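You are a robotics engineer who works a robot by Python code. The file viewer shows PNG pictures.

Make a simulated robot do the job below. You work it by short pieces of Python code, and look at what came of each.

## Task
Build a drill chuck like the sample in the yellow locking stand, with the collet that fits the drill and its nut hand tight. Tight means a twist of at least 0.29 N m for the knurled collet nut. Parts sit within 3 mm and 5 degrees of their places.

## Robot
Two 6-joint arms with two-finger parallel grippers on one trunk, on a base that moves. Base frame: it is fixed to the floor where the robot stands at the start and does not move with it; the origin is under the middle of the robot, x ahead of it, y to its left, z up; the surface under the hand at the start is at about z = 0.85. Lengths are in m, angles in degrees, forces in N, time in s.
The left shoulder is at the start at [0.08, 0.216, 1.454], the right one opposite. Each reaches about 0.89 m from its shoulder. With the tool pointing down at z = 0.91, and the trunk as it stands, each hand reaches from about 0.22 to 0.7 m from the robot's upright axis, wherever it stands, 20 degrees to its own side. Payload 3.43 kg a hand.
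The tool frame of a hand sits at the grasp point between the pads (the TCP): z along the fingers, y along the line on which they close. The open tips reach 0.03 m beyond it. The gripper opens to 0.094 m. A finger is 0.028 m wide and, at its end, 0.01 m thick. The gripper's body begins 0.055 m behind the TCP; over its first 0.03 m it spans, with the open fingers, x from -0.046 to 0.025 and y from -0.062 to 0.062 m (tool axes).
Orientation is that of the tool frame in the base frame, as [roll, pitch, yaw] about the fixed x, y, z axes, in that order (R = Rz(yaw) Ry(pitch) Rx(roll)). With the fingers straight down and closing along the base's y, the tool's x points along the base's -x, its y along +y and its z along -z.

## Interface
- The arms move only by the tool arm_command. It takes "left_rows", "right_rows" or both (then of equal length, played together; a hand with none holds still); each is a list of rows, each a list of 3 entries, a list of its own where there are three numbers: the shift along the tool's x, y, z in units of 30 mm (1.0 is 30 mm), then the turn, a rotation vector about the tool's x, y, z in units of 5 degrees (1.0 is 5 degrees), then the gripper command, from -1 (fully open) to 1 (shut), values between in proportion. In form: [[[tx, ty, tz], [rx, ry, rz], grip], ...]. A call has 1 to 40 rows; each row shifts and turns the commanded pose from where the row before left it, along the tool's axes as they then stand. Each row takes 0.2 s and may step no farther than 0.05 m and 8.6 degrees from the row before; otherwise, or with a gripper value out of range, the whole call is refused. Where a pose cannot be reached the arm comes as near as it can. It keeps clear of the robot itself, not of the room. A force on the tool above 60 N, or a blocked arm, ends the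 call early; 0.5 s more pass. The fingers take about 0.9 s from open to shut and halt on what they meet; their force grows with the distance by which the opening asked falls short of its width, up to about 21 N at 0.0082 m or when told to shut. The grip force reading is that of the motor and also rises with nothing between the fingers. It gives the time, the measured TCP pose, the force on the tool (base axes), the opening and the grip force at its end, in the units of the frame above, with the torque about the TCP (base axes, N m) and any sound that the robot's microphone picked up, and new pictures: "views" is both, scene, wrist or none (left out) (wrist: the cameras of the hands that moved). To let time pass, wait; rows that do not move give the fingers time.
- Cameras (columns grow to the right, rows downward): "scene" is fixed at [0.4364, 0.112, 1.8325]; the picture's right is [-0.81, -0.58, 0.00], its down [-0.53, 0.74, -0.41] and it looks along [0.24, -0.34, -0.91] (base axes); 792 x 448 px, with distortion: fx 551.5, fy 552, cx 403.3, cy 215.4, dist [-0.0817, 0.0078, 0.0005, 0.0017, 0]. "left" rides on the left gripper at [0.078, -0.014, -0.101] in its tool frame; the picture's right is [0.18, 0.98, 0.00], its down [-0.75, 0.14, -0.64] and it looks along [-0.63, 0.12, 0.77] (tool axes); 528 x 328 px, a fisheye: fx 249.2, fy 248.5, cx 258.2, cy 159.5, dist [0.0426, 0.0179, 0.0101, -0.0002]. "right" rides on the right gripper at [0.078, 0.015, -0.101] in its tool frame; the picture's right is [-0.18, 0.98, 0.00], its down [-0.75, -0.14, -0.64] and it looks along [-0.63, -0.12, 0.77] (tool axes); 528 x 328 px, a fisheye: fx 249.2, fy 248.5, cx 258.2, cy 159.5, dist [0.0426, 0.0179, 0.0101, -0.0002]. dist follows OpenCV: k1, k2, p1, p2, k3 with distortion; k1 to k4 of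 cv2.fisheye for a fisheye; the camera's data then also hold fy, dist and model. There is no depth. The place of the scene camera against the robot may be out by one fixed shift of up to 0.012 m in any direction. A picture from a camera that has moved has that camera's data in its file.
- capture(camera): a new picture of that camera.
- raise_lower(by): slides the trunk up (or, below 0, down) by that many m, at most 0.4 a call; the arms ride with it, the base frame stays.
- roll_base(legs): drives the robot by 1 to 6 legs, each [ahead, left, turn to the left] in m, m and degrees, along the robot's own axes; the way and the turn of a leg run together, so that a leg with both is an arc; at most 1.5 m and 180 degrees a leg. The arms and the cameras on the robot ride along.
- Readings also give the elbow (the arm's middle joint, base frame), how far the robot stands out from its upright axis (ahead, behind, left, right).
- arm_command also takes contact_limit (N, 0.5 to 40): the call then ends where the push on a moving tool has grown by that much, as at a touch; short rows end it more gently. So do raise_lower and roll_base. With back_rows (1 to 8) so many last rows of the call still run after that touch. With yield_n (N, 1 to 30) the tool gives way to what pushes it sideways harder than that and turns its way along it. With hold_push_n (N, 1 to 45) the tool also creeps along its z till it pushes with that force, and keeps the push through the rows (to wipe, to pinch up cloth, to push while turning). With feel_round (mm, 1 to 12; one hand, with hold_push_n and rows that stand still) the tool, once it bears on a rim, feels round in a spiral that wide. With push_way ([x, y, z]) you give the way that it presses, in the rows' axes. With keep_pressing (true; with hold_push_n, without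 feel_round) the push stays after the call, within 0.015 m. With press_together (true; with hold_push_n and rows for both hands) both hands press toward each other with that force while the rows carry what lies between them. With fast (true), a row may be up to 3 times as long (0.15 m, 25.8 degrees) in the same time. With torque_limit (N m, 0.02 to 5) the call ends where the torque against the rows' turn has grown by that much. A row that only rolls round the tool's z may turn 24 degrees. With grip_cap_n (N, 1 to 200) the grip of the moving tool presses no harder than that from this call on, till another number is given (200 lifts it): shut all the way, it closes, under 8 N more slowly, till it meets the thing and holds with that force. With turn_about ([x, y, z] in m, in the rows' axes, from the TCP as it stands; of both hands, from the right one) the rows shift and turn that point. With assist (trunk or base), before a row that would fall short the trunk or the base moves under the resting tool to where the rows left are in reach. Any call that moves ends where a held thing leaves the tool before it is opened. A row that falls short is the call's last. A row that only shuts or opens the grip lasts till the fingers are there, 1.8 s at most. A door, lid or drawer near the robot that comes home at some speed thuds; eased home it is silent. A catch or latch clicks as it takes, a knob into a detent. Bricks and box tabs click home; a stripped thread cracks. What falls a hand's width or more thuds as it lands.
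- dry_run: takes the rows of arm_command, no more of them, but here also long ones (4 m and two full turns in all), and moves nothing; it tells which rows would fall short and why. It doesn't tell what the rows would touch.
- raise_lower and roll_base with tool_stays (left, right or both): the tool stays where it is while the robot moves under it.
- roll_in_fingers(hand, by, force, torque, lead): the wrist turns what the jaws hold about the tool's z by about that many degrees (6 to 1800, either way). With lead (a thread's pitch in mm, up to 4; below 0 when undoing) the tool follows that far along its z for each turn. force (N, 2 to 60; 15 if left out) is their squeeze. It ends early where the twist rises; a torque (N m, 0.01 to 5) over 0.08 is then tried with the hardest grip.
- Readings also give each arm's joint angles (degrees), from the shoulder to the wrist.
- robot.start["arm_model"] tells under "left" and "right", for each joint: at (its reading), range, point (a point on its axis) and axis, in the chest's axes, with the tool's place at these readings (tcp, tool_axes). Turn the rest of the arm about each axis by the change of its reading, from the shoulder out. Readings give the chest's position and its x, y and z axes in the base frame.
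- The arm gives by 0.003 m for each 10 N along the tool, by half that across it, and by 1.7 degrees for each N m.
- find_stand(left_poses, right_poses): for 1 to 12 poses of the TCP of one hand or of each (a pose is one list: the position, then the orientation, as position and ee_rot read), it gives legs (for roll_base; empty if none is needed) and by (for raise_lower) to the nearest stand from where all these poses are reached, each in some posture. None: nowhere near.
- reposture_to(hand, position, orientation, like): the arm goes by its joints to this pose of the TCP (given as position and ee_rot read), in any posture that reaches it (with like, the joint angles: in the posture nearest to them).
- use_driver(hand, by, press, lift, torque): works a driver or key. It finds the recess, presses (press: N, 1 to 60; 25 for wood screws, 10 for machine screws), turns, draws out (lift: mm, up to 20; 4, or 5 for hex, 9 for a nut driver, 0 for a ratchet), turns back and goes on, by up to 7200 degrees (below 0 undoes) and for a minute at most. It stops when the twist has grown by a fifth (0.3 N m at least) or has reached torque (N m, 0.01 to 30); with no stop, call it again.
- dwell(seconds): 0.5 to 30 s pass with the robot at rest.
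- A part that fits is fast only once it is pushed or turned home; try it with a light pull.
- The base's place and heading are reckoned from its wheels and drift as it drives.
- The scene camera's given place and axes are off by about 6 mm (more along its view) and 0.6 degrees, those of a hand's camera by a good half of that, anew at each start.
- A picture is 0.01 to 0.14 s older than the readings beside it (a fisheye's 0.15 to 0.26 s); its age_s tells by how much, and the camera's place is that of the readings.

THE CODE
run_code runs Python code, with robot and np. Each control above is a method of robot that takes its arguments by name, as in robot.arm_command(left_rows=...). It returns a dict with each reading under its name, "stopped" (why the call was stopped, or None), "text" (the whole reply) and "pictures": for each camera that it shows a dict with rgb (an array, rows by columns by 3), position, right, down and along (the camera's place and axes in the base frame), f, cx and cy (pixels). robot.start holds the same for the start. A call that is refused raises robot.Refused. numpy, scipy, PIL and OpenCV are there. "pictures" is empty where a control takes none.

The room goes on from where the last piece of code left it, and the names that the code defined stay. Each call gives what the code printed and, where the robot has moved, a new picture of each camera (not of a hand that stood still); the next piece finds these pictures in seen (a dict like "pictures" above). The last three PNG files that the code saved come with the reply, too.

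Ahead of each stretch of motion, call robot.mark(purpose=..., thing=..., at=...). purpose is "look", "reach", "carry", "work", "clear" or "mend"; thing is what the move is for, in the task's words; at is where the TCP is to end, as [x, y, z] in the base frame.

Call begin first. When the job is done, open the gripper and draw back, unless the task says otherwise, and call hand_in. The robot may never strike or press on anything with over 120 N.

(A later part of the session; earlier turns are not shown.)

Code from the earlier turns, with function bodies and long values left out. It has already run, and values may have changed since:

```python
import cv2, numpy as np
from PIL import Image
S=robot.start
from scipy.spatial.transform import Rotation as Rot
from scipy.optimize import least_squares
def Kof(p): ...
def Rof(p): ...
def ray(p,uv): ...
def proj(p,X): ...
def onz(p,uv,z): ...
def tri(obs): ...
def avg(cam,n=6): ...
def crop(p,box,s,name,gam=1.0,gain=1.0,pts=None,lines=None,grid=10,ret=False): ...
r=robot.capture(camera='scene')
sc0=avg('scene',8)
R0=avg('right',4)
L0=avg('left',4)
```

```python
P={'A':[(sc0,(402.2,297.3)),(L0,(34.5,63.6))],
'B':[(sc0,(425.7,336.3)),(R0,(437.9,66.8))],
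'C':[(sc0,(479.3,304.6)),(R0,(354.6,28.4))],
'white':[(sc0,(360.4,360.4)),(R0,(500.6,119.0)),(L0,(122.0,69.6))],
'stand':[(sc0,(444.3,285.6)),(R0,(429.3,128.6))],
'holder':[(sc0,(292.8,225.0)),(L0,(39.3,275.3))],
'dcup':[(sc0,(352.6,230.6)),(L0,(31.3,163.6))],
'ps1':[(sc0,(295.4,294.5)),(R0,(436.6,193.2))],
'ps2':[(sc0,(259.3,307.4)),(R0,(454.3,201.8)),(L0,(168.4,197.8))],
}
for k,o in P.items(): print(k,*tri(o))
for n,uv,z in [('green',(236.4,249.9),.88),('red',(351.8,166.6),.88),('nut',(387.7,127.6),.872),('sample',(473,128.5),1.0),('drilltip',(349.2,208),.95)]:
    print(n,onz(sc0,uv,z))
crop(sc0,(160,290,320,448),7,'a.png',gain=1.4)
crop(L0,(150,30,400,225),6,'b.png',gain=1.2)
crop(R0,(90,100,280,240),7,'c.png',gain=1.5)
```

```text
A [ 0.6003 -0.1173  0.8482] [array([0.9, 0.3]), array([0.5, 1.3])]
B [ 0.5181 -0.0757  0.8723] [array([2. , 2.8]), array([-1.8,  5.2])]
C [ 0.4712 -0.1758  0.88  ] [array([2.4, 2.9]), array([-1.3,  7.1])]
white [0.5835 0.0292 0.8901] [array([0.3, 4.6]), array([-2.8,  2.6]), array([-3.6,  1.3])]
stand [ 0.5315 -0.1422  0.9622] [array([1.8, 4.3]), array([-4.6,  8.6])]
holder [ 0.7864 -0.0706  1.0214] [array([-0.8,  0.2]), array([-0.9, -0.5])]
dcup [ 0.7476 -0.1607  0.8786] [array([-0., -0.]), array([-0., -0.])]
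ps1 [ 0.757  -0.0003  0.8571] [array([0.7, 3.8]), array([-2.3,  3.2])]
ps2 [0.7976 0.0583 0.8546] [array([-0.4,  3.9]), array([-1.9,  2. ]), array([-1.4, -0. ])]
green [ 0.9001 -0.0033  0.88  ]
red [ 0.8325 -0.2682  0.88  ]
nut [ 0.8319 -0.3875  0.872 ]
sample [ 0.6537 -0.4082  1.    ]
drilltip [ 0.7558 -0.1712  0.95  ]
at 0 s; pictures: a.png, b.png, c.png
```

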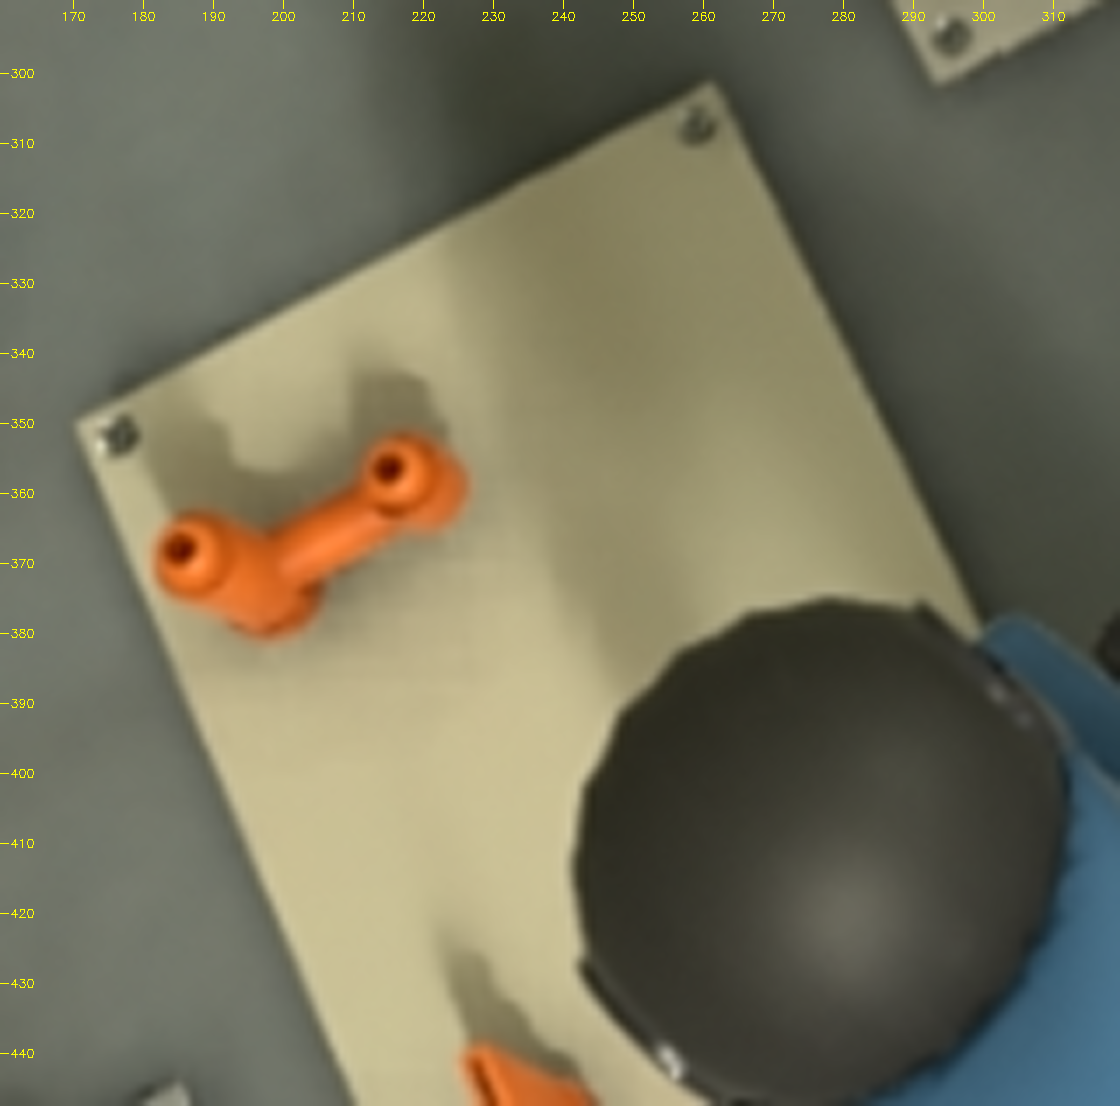

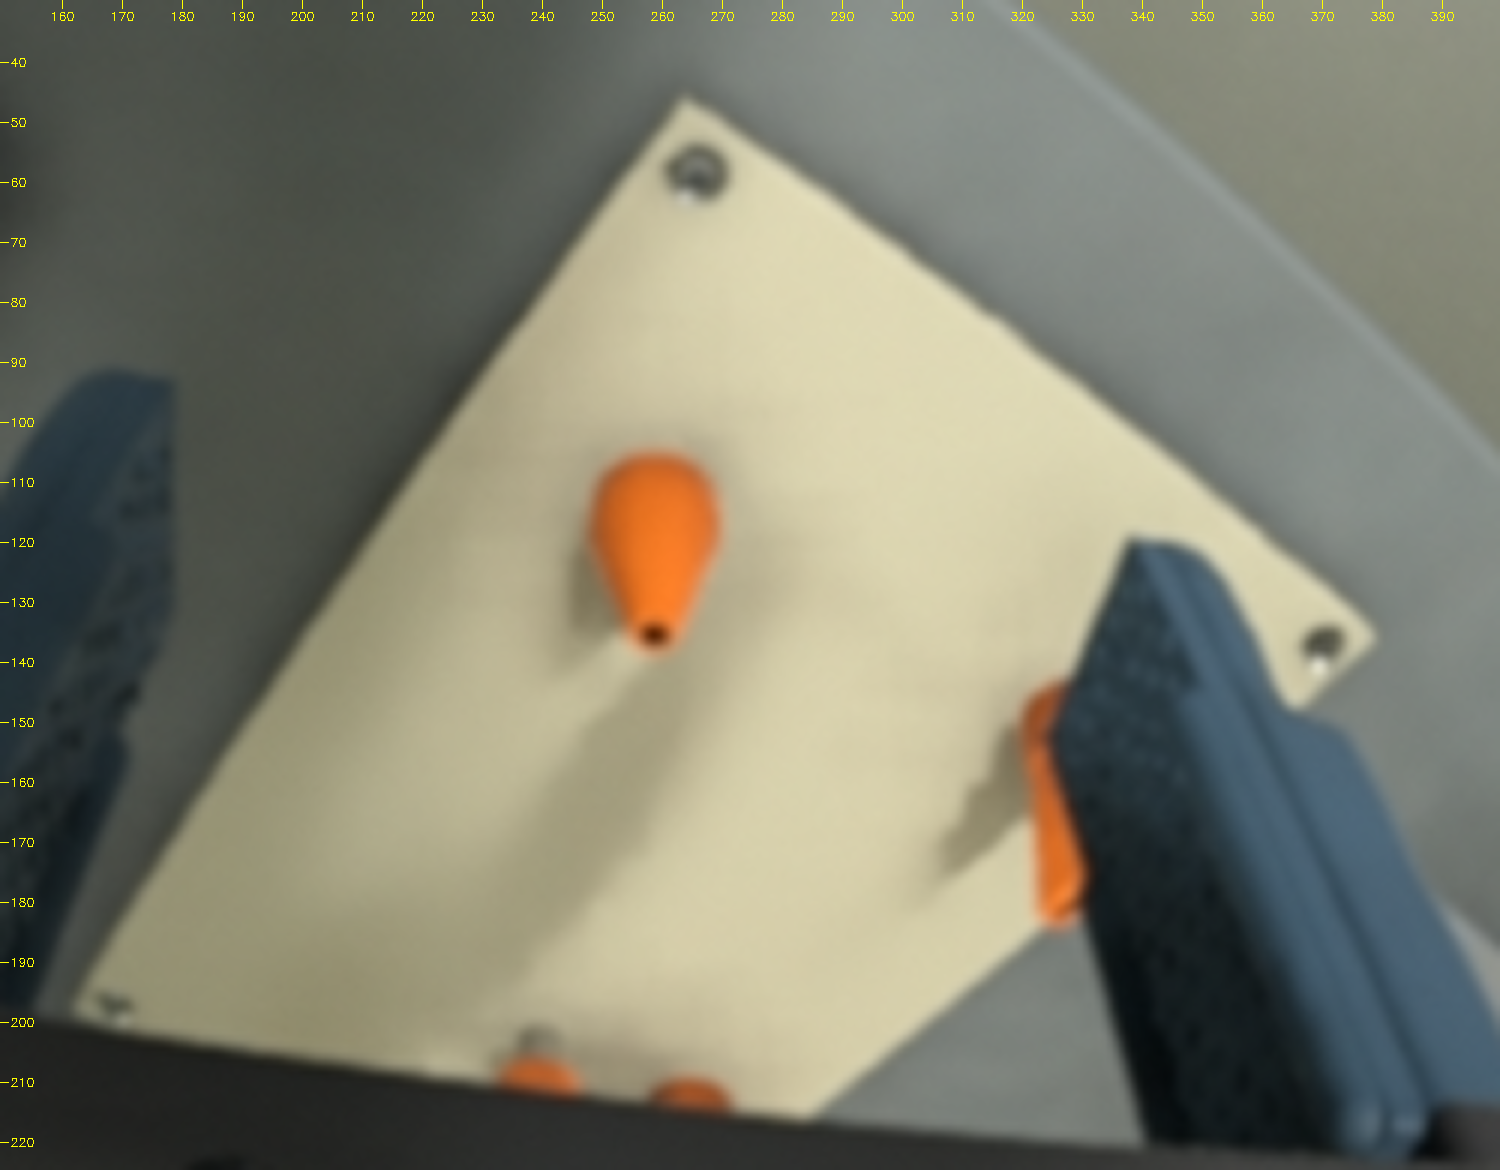

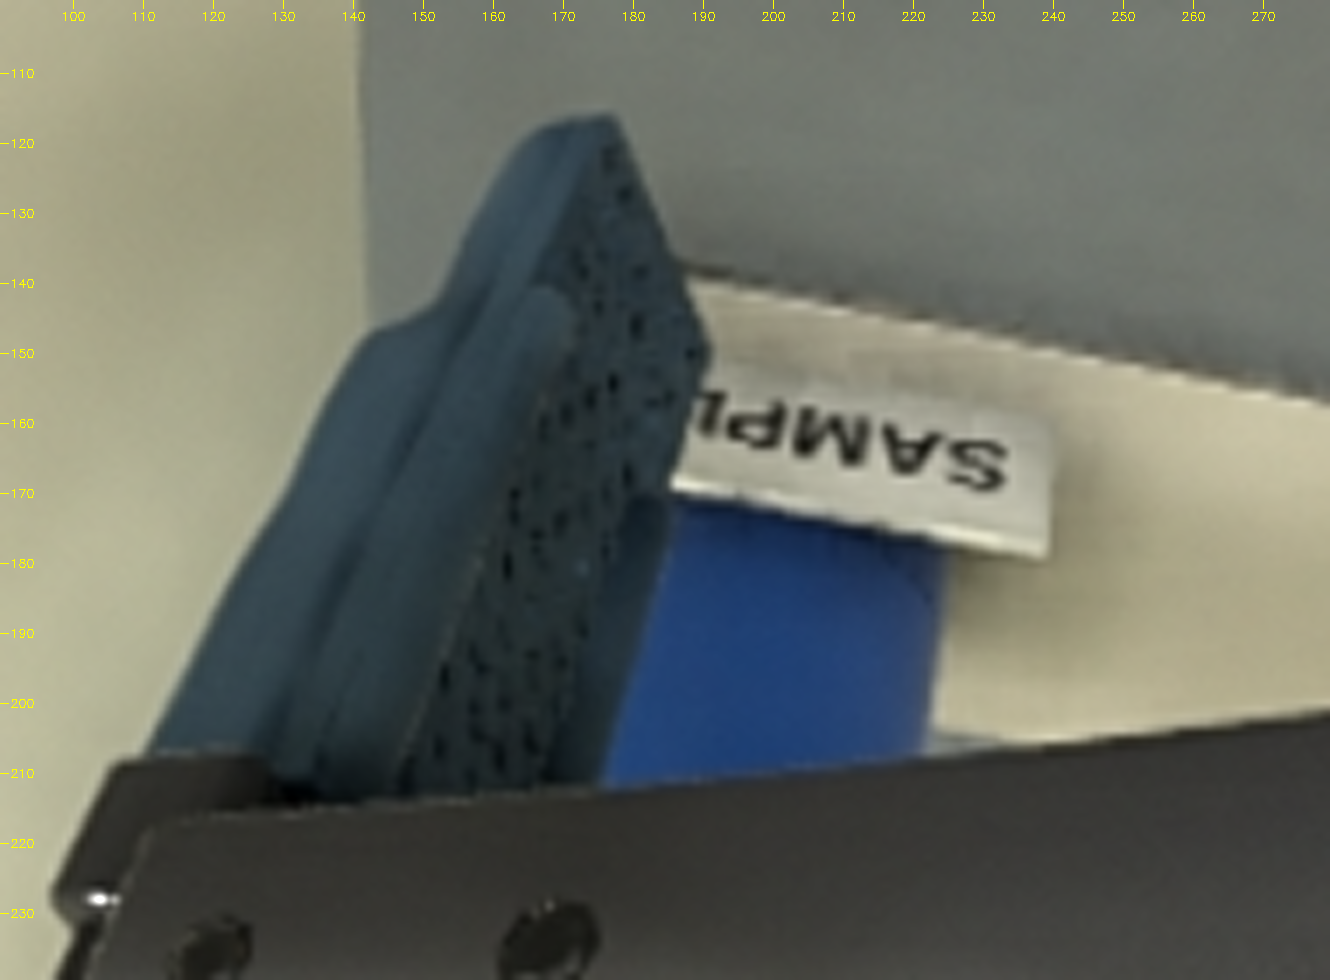

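```python
def Rt(e): return Rot.from_euler('xyz',e,degrees=True).as_matrix()
for h,p in (('left',L0),('right',R0)):
    R=Rt(S[h+'_ee_rot']);t=np.array(S[h+'_position'])
    print(h,R.T@(p['position']-t),(R.T@Rof(p)).T)
    print(proj(p,[t+R@np.array([a,b,.03]) for b in(-.047,.047) for a in (.014,-.014)]))
for n,uv,z in [('corner',(601,302),.85),('edge',(372,445),.85),('back',(432,75),.85),('back2',(100,238),.85),('basefront',(555,397),.3),('basefront',(555,397),.15),('baseL',(503,445),.3),('baseR',(628,445),.3),('dark',(497,372),0.0),('dark',(497,372),0.4),('dark',(497,372),0.8),('dark2',(563,241),0.0)]:
    print(n,onz(sc0,uv,z))
crop(sc0,(400,200,792,448),4,'a.png',gain=1.8,grid=20)
crop(sc0,(0,0,792,448),2,'b.png',gain=1.5,grid=50)
import inspect
print([m for m in dir(robot) if not m.startswith('_')])
```

```text
left [ 0.0784 -0.0149 -0.0998] [[ 0.1852  0.9827 -0.0001]
 [-0.7533  0.1419 -0.6422]
 [-0.6311  0.119   0.7665]]
[[182.5674  91.1488]
 [181.8835 130.859 ]
 [337.6727 117.2436]
 [322.834  152.1594]]
right [ 0.0768  0.0163 -0.1028] [[-0.1851  0.9827  0.0021]
 [-0.7539 -0.1406 -0.6418]
 [-0.6304 -0.1204  0.7669]]
[[177.5164 113.1428]
 [192.1834 148.0222]
 [330.6365  87.1023]
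 [331.7324 126.8038]]
corner [ 0.2969 -0.3208  0.85  ]
edge [0.4949 0.1202 0.85  ]
back [ 0.843  -0.5687  0.85  ]
back2 [1.1557 0.1355 0.85  ]
basefront [ 0.1985 -0.2559  0.3   ]
basefront [ 0.1752 -0.292   0.15  ]
baseL [ 0.2497 -0.0722  0.3   ]
baseR [-0.0225 -0.259   0.3   ]
dark [ 0.3472 -0.2881  0.    ]
dark [ 0.3666 -0.2007  0.4   ]
dark [ 0.3861 -0.1134  0.8   ]
dark2 [ 0.394  -0.8179  0.    ]
['Refused', 'start']
at 0 s; pictures: a.png, b.png
```

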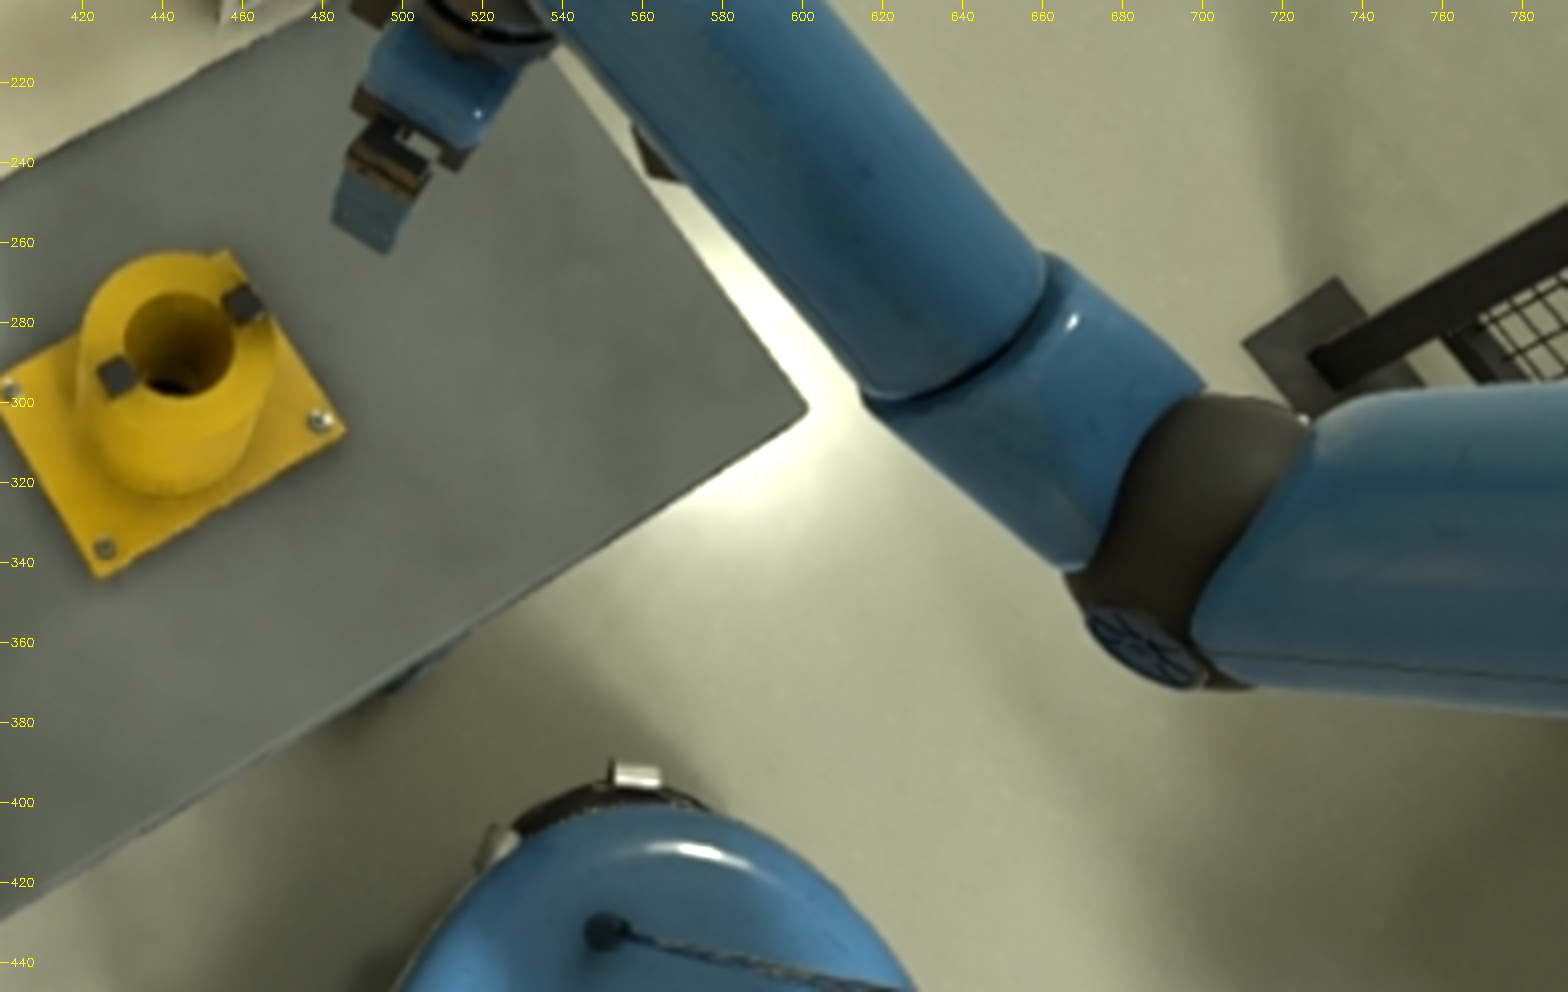

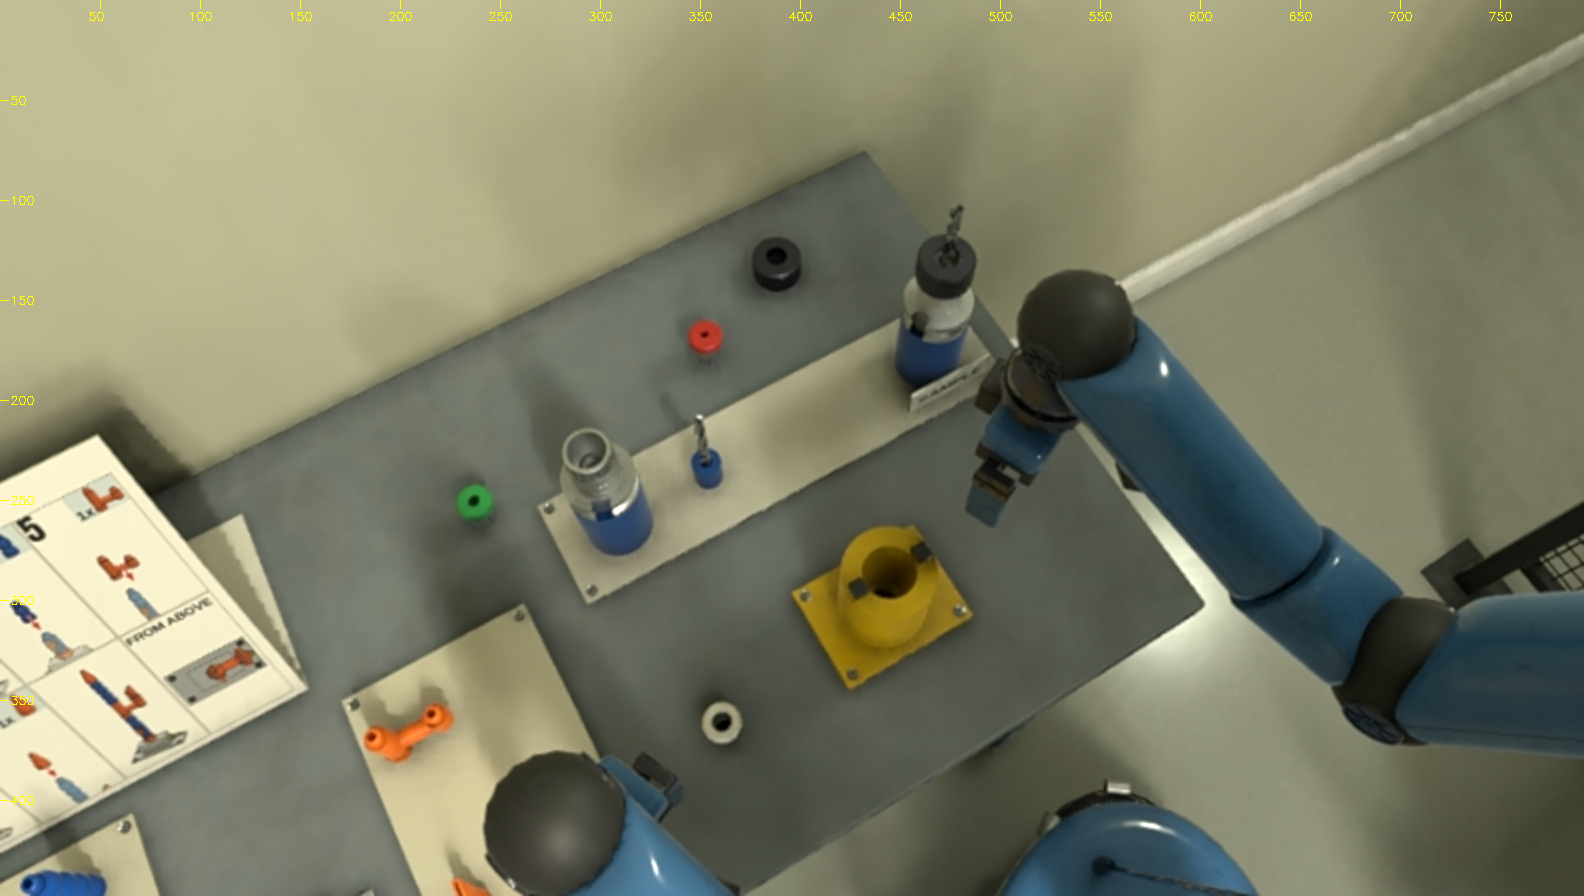

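```python
print({k:v for k,v in S.items() if k not in('pictures','text','arm_model')})
AM=S['arm_model']
def fk(h,q,chest=None,axes=None,pts=False):
    m=AM[h];T=np.eye(4);out=[]
    for i in range(7):
        a=np.array(m['axis'][i]);p=np.array(m['point'][i])
        out.append(T[:3,:3]@p+T[:3,3])
        if np.linalg.norm(a)<.5: continue
        R=Rot.from_rotvec(a/np.linalg.norm(a)*np.radians(q[i]-m['at'][i])).as_matrix()
        M=np.eye(4);M[:3,:3]=R;M[:3,3]=p-R@p;T=T@M
    t=T[:3,:3]@np.array(m['tcp'])+T[:3,3];R=T[:3,:3]@np.array(m['tool_axes']).T
    out=np.array(out)
    if chest is not None:
        A=np.array(axes).T;t=A@t+chest;R=A@R;out=out@A.T+chest
    return (t,R,out) if pts else (t,R)
for h in('left','right'): print(fk(h,S[h+'_joint angles'],np.array(S['chest position']),S['chest axes']))
print(robot.find_stand(right_poses=[[.832,-.3875,.885,180,0,160]])['text'])
print(robot.find_stand(left_poses=[[.9,0,.905,180,0,140],[.535,-.135,1.14,180,0,110],[.748,-.16,.95,180,0,130],[.786,-.07,1.12,180,0,130]])['text'])
U=np.array([.912,-.41]);V=np.array([.41,.912])
for n,uv,z in [('boardBR',(153,345),.85),('boardTR',(48,218),1.0),('boardTR',(48,218),1.05),('boardTR',(48,218),1.1),('boardback',(122,257),.85),('post',(732,292),0)]:
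    X=onz(sc0,uv,z);print(n,X,X[:2]@U,X[:2]@V)
```

```text
{'stopped': None, 'clock': 0.0, 'left_position': [0.5718, 0.16, 0.9996], 'left_ee_rot': [-180.0, 0.0, -180.0], 'left_ft_force': [-0.3, 0.5, 0.4], 'left_wrist_torque': [0.01, -0.02, -0.01], 'left_gripper_width': 0.094, 'left_gripper_force': 0.0, 'left_joint angles': [-6.4, 24.0, 0.0, 84.8, 0.0, -108.8, 6.4], 'left_elbow': [0.2581, 0.1939, 1.1398], 'right_position': [0.4918, -0.2673, 0.9992], 'right_ee_rot': [179.9, 0.0, 180.0], 'right_ft_force': [0.6, -0.4, 0.7], 'right_wrist_torque': [0.04, 0.02, 0.01], 'right_gripper_width': 0.0939, 'right_gripper_force': 0.0, 'right_joint angles': [7.2, 11.9, 0.0, 102.6, 0.0, -114.5, -7.2], 'right_elbow': [0.1898, -0.2322, 1.1079], 'trunk travel left (down, up)': [-0.785, 0.055], 'robot x, y, heading': [0.0011, 0.0003, 0.1], 'stands out': [0.617, 0.332, 0.304, 0.33], 'chest position': [0.0003, 0.0002, 1.4533], 'chest axes': [[1.0, 0.0, -0.0003], [0.0, 1.0, 0.0], [0.0003, 0.0, 1.0]]}
(array([0.5706, 0.1608, 0.9998]), array([[-1.    , -0.    ,  0.0002],
       [-0.    ,  1.    , -0.    ],
       [-0.0002, -0.    , -1.    ]]))
(array([ 0.4919, -0.2674,  0.9995]), array([[-1.    ,  0.0001,  0.    ],
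       [ 0.0001,  1.    , -0.0001],
       [-0.    , -0.0001, -1.    ]]))
legs: [[0.3, 0.075, 0.0]]
by: -0.1
legs: None
by: None
boardBR [0.9154 0.2196 0.85  ] 0.7447664613603864 0.5756121222500092
boardTR [1.1515 0.1621 1.    ] 0.9837397009594692 0.6199966227269696
boardTR [1.1086 0.1591 1.05  ] 0.9458019891901318 0.5996405492899145
boardTR [1.0656 0.1561 1.1   ] 0.9078642774207941 0.5792844758528592
boardback [1.0888 0.1363 0.85  ] 0.9371029578006896 0.5707263339901726
post [-0.1958 -0.9981  0.    ] 0.23068081596068143 -0.9905760505950261
at 0 s; pictures: scene
```

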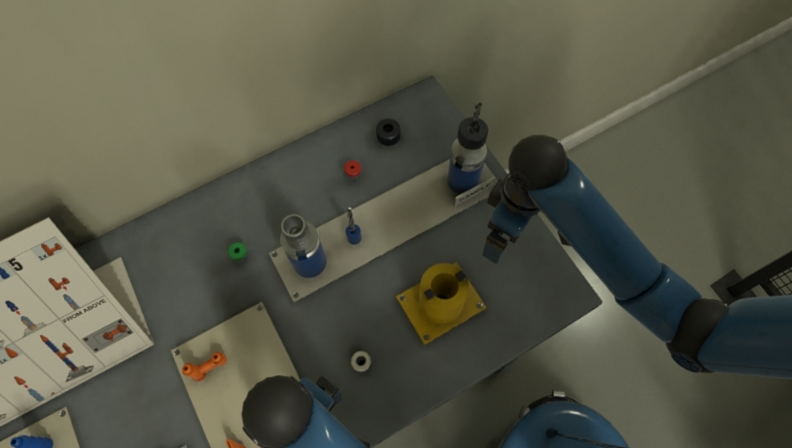

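```python
def orth(R):
    u,s,vt=np.linalg.svd(R); return u@vt
HE0={'left':(np.array([.078,-.0145,-.101]),orth(np.array([[.1852,.9827,0],[-.7535,.1418,-.642],[-.6308,.119,.7668]]).T)),
     'right':(np.array([.078,.015,-.101]),orth(np.array([[-.1852,.9827,0],[-.7535,-.1418,-.642],[-.6308,-.119,.7668]]).T))}
def pose_of(r,h):
    t1,R1=fk(h,r[h+'_joint angles'],np.array(r['chest position']),r['chest axes'])
    t2=np.array(r[h+'_position']);R2=Rt(r[h+'_ee_rot'])
    return (t1+t2)/2,orth(R1+R2)
VW={}
def addview(name,h,p,r,base=0):
    t,R=pose_of(r,h)
    R=orth(Rof(p)@HE0[h][1].T*2+R)
    t3=np.array(p['position'])-R@HE0[h][0]
    VW[name]=dict(h=h,p=p,t=(3*t+t3)/4,R=R,base=base,r=r)
addview('L0','left',L0,S);addview('R0','right',R0,S)
VW['sc']=dict(h='scene',p=sc0)
CAL={'scene':np.zeros(6),'left':np.zeros(6),'right':np.zeros(6)}
def toolpose(name,C=None):
    C=C or CAL;v=VW[name]
    d=C.get('v'+name,np.zeros(6))
    t=v['t']+d[:3];R=Rot.from_rotvec(d[3:]).as_matrix()@v['R']
    if v['base']!=REF:
        b=C.get('b%d'%v['base'],np.zeros(3));B=Rot.from_rotvec([0,0,b[2]]).as_matrix()
        t=B@t+[b[0],b[1],0];R=B@R
    return t,R
REF=0
def cam(name,C=None):
    C=C or CAL;v=VW[name];p=dict(v['p']);c=C[v['h']]
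    if v['h']=='scene':
        pos=np.array(p['position'])+c[:3];R=Rof(p)@Rot.from_rotvec(c[3:]).as_matrix()
    else:
        t,Rr=toolpose(name,C);o,Rc=HE0[v['h']]
        pos=t+Rr@(o+c[:3]);R=Rr@Rc@Rot.from_rotvec(c[3:]).as_matrix()
    p.update(position=pos,right=R[:,0],down=R[:,1],along=R[:,2]);return p
OB={'A':{'sc':(402.2,297.3),'L0':(34.5,63.6)},
'B':{'sc':(425.7,336.3),'R0':(437.9,66.8)},
'C':{'sc':(479.3,304.6),'R0':(354.6,28.4)},
'D':{'R0':(324.3,100.2)},
'white':{'sc':(360.4,360.4),'R0':(500.6,119.0),'L0':(122.0,69.6)},
'stand':{'sc':(444.3,285.6),'R0':(429.3,128.9)},
'holder':{'sc':(292.8,225.0),'L0':(39.3,275.3)},
'dcup':{'sc':(352.6,230.6),'L0':(31.0,163.9)},
'ps1':{'sc':(295.4,294.5),'R0':(436.6,193.2)},
'ps2':{'sc':(259.1,307.5),'R0':(454.3,201.8),'L0':(168.6,197.6)},
'ps3':{'sc':(176.4,351.8),'R0':(494.0,208.8)},
'ps4':{'L0':(265.7,58.2)},'ps5':{'L0':(370.1,137.7)},
'sign':{'sc':(455.4,197.0),'R0':(238.9,178.6)},
}
PT={'D':np.array([.545,-.205,.862]),'ps4':np.array([.56,.16,.857]),'ps5':np.array([.62,.31,.857])}
TIPS={'R0':[(177.3,116.0),(190.8,150.3),(333.5,89.8),(334.3,129.5)],'L0':[(178.6,93.2),(178.3,132.5),(338.0,119.3),(324.3,152.5)]}
EXTRA=[]
def BA(verbose=True):
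    global CAL
    sig={'scene':np.array([.009,.009,.012,.008,.008,.008]),'left':np.array([.0025]*3+[.005]*3),'right':np.array([.0025]*3+[.005]*3),'fing':np.array([.0007,.0015,.001])}
    for n,v in VW.items():
        if v['h']!='scene':
            sig['v'+n]=np.array([.0004]*3+[.0006]*3)
            if v['base']!=REF: sig['b%d'%v['base']]=np.array([.006,.006,.012])
    keys=list(sig);names=list(OB)
    for n in names:
        if n not in PT: PT[n]=tri([(cam(v),uv) for v,uv in OB[n].items()])[0]
    x0=np.concatenate([CAL.get(k,0*sig[k])/sig[k] for k in keys]+[PT[n]*1000 for n in names])
    def un(x):
        C={};i=0
        for k in keys: C[k]=x[i:i+len(sig[k])]*sig[k];i+=len(sig[k])
        return C,{n:x[i+3*j:i+3*j+3]/1000 for j,n in enumerate(names)},i
    def res(x,show=False):
        C,X,i=un(x);r=[x[:i]];cs={v:cam(v,C) for v in VW}
        for v in VW:
            ns=[n for n in names if v in OB[n]]
            if not ns: continue
            e=proj(cs[v],[X[n] for n in ns]).reshape(-1,2)-np.array([OB[n][v] for n in ns])
            r.append(e.ravel()/(0.25 if VW[v]['h']=='scene' else .4))
            if show: print(v,{n:tuple(float(a) for a in np.round(q,1)) for n,q in zip(ns,e)})
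        a,b,c=np.array([.014,.047,.03])+C['fing']
        for v,uv in TIPS.items():
            t,R=toolpose(v,C)
            e=proj(cs[v],[t+R@np.array([aa,bb,c]) for bb in(-b,b) for aa in (a,-a)])-uv
            r.append(e.ravel()/.7)
            if show: print('tips',v,np.round(e.ravel(),1))
        r.append((X['A']+X['C']-X['B']-X['D'])/.0003)
        r.append([(X[n][2]-X['A'][2])/.0003 for n in 'BCD'])
        r.append([(X['A']-X['B'])@(X['C']-X['B'])/.08/.0003])
        r.append([(X[n][2]-X['ps2'][2])/.0003 for n in('ps3','ps4','ps5')])
        r.append((X['ps2']+X['ps5']-X['ps3']-X['ps4'])/.0003)
        r.append([(X['ps2']-X['ps3'])@(X['ps2']-X['ps4'])/.2/.0003])
        for f in EXTRA: r.append(np.ravel(f(C,X,cs)))
        return np.concatenate(r)
    s=least_squares(res,x0,loss='soft_l1',f_scale=2.0)
    C,X,i=un(s.x);CAL=C;PT.update(X)
    cov=np.linalg.pinv(s.jac.T@s.jac);sd=np.sqrt(np.diag(cov))
    if verbose:
        res(s.x,True);print('cost',s.cost)
        for k in keys:
            if k[0]!='v':print(k,C[k])
        for j,n in enumerate(names):print(n,X[n],np.round(sd[i+3*j:i+3*j+3],1))
BA()
```

```text
L0 {'A': (-0.1, 0.0), 'white': (0.1, -0.0), 'holder': (-0.0, -0.0), 'dcup': (-0.1, -0.1), 'ps2': (-0.0, -0.1), 'ps4': (0.1, 0.3), 'ps5': (0.1, -0.2)}
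R0 {'B': (0.0, -0.1), 'C': (-0.1, 0.1), 'D': (0.1, -0.1), 'white': (0.0, 0.0), 'stand': (-0.1, 0.1), 'ps1': (-0.2, 0.3), 'ps2': (-0.0, -0.1), 'ps3': (0.2, -0.0), 'sign': (0.1, -0.1)}
sc {'A': (-0.1, -0.0), 'B': (-0.0, 0.0), 'C': (0.0, 0.0), 'white': (0.0, -0.0), 'stand': (0.0, 0.1), 'holder': (-0.0, 0.0), 'dcup': (-0.1, -0.0), 'ps1': (0.0, 0.1), 'ps2': (0.0, -0.1), 'ps3': (0.0, -0.0), 'sign': (0.0, -0.1)}
tips R0 [-0.6  0.3  0.4  0.   0.2  0.2  0.  -0.8]
tips L0 [ 0.1  0.   0.3 -0.2  0.1 -0.4 -0.6  0.8]
cost 8.877233862521594
scene [-0.0057  0.0102 -0.0094 -0.0023  0.004   0.0086]
left [ 0.0005  0.001   0.0019  0.0035 -0.0038  0.0051]
right [ 0.0003 -0.0001 -0.0006 -0.0013  0.005  -0.0004]
fing [-0.0003  0.0011 -0.0002]
A [ 0.5889 -0.1007  0.8626] [1.3 0.7 1.9]
B [ 0.515  -0.0666  0.8626] [1.2 0.7 1.9]
C [ 0.468  -0.1684  0.8626] [1.2 0.6 1.9]
D [ 0.542  -0.2026  0.8626] [1.3 0.6 1.9]
white [0.5792 0.0347 0.8898] [1.3 0.7 1.9]
stand [ 0.5282 -0.1346  0.9556] [1.2 0.7 1.8]
holder [ 0.772  -0.0604  1.023 ] [1.7 0.9 2. ]
dcup [ 0.7317 -0.1459  0.8883] [1.8 1.  2.4]
ps1 [0.7515 0.0051 0.8558] [1.8 0.9 2.3]
ps2 [0.7904 0.0617 0.8557] [2.  0.9 2.3]
ps3 [0.8587 0.209  0.8557] [2.2 1.4 2.3]
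ps4 [0.5626 0.1671 0.8557] [1.3 0.8 2.3]
ps5 [0.631  0.3144 0.8557] [1.5 1.4 2.3]
sign [ 0.6136 -0.3115  0.8897] [1.6 0.9 2.2]
at 0 s; pictures: none, as the robot has not moved
```

```python
sc=cam('sc')
def circ(c,r,z,n=48):
    a=np.linspace(0,2*np.pi,n+1);return np.c_[c[0]+r*np.cos(a),c[1]+r*np.sin(a),np.full(n+1,z)]
def topview(p,c,z,half,res=0.0001,gain=1.5,gam=1.0,marks=()):
    n=int(2*half/res);g=(np.arange(n)-n/2+.5)*res
    Y,X=np.meshgrid(c[1]-g,c[0]-g)   # up=+x, left=+y
    uv=proj(p,np.c_[X.ravel(),Y.ravel(),np.full(X.size,z)]).astype(np.float32)
    im=cv2.remap(p['rgb'].astype(np.float32),uv[:,0].reshape(n,n),uv[:,1].reshape(n,n),cv2.INTER_CUBIC)
    im=(255*np.clip(im*gain/255,0,1)**gam).astype(np.uint8).copy()
    for r in marks: cv2.circle(im,(n//2,n//2),int(round(r/res)),(0,255,255),1)
    cv2.drawMarker(im,(n//2,n//2),(255,0,255),0,10)
    return im
def save(ims,name,cols=None):
    cols=cols or len(ims);H=max(i.shape[0] for i in ims);W=max(i.shape[1] for i in ims)
    rows=-(-len(ims)//cols);o=np.zeros((rows*H,cols*W,3),np.uint8)
    for k,i in enumerate(ims):o[k//cols*H:k//cols*H+i.shape[0],k%cols*W:k%cols*W+i.shape[1]]=i
    Image.fromarray(o).save(name)
zc=PT['white'][2]
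green=onz(sc,(236.4,249.9),zc);red=onz(sc,(351.8,166.6),zc);nut=onz(sc,(387.7,127.6),.879)
print(green,red,nut)
def zfit(p,xy,uv):
    zs=np.arange(.8,1.2,.0002);e=np.linalg.norm(proj(p,np.c_[np.tile(xy[:2],(len(zs),1)),zs])-uv,axis=1);return zs[e.argmin()],e.min()
print('drill tip',zfit(sc,PT['dcup'],(349.2,207.5)))
for z in(1.02,1.03,1.04):
    s_=onz(sc,(473,128.5),z);print('sample',s_,s_[:2]@U,zfit(sc,s_,(478.8,103)))
print(PT['holder'][:2]@U,PT['dcup'][:2]@U)
H=PT['holder']
save([topview(sc,green,zc,.025,marks=(.005,.0165)),topview(sc,red,zc,.025,marks=(.003,.0165)),topview(sc,PT['white'],zc,.025,marks=(.008,.0165)),topview(sc,nut,.879,.025,marks=(.01,.024)),topview(sc,PT['dcup'],PT['dcup'][2],.025,marks=(.004,.013)),topview(sc,H,H[2],.025,marks=(.016,.0195))],'a.png',3)
prof=[(.0195,H[2]),(.0195,H[2]-.016),(.021,H[2]-.016),(.021,.972),(.0315,.972),(.0315,.947),(.0315,.855)]
L=cam('L0')
save([crop(sc,(270,205,335,285),11,'',gain=1.5,lines=[proj(sc,circ(H,r,z)) for r,z in prof],ret=True),crop(L,(15,150,110,295),7,'',gain=1.5,lines=[proj(L,circ(H,r,z)) for r,z in prof],ret=True)],'b.png')
ST=PT['stand']
save([topview(sc,H,.972,.045,.00015,marks=(.0315,)),topview(sc,ST,ST[2]+.01,.045,.00015,marks=(.0222,)),topview(cam('R0'),ST,ST[2],.045,.00015,marks=(.0222,.04))],'c.png')
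```

```text
[0.8823 0.0067 0.8898] [ 0.8136 -0.2518  0.8898] [ 0.813 -0.37   0.879]
drill tip (np.float64(0.9867999999999795), np.float64(1.6153826271625629))
sample [ 0.6342 -0.3794  1.02  ] 0.7339096018732417 (np.float64(1.0943999999999676), np.float64(0.5590575408143476))
sample [ 0.6316 -0.3731  1.03  ] 0.7290381949408998 (np.float64(1.1033999999999666), np.float64(0.5583004019986134))
sample [ 0.6291 -0.3669  1.04  ] 0.7241667880085579 (np.float64(1.1123999999999656), np.float64(0.5589962537688902))
0.7288931863664578 0.7271000048329511
at 0 s; pictures: a.png, b.png, c.png
```

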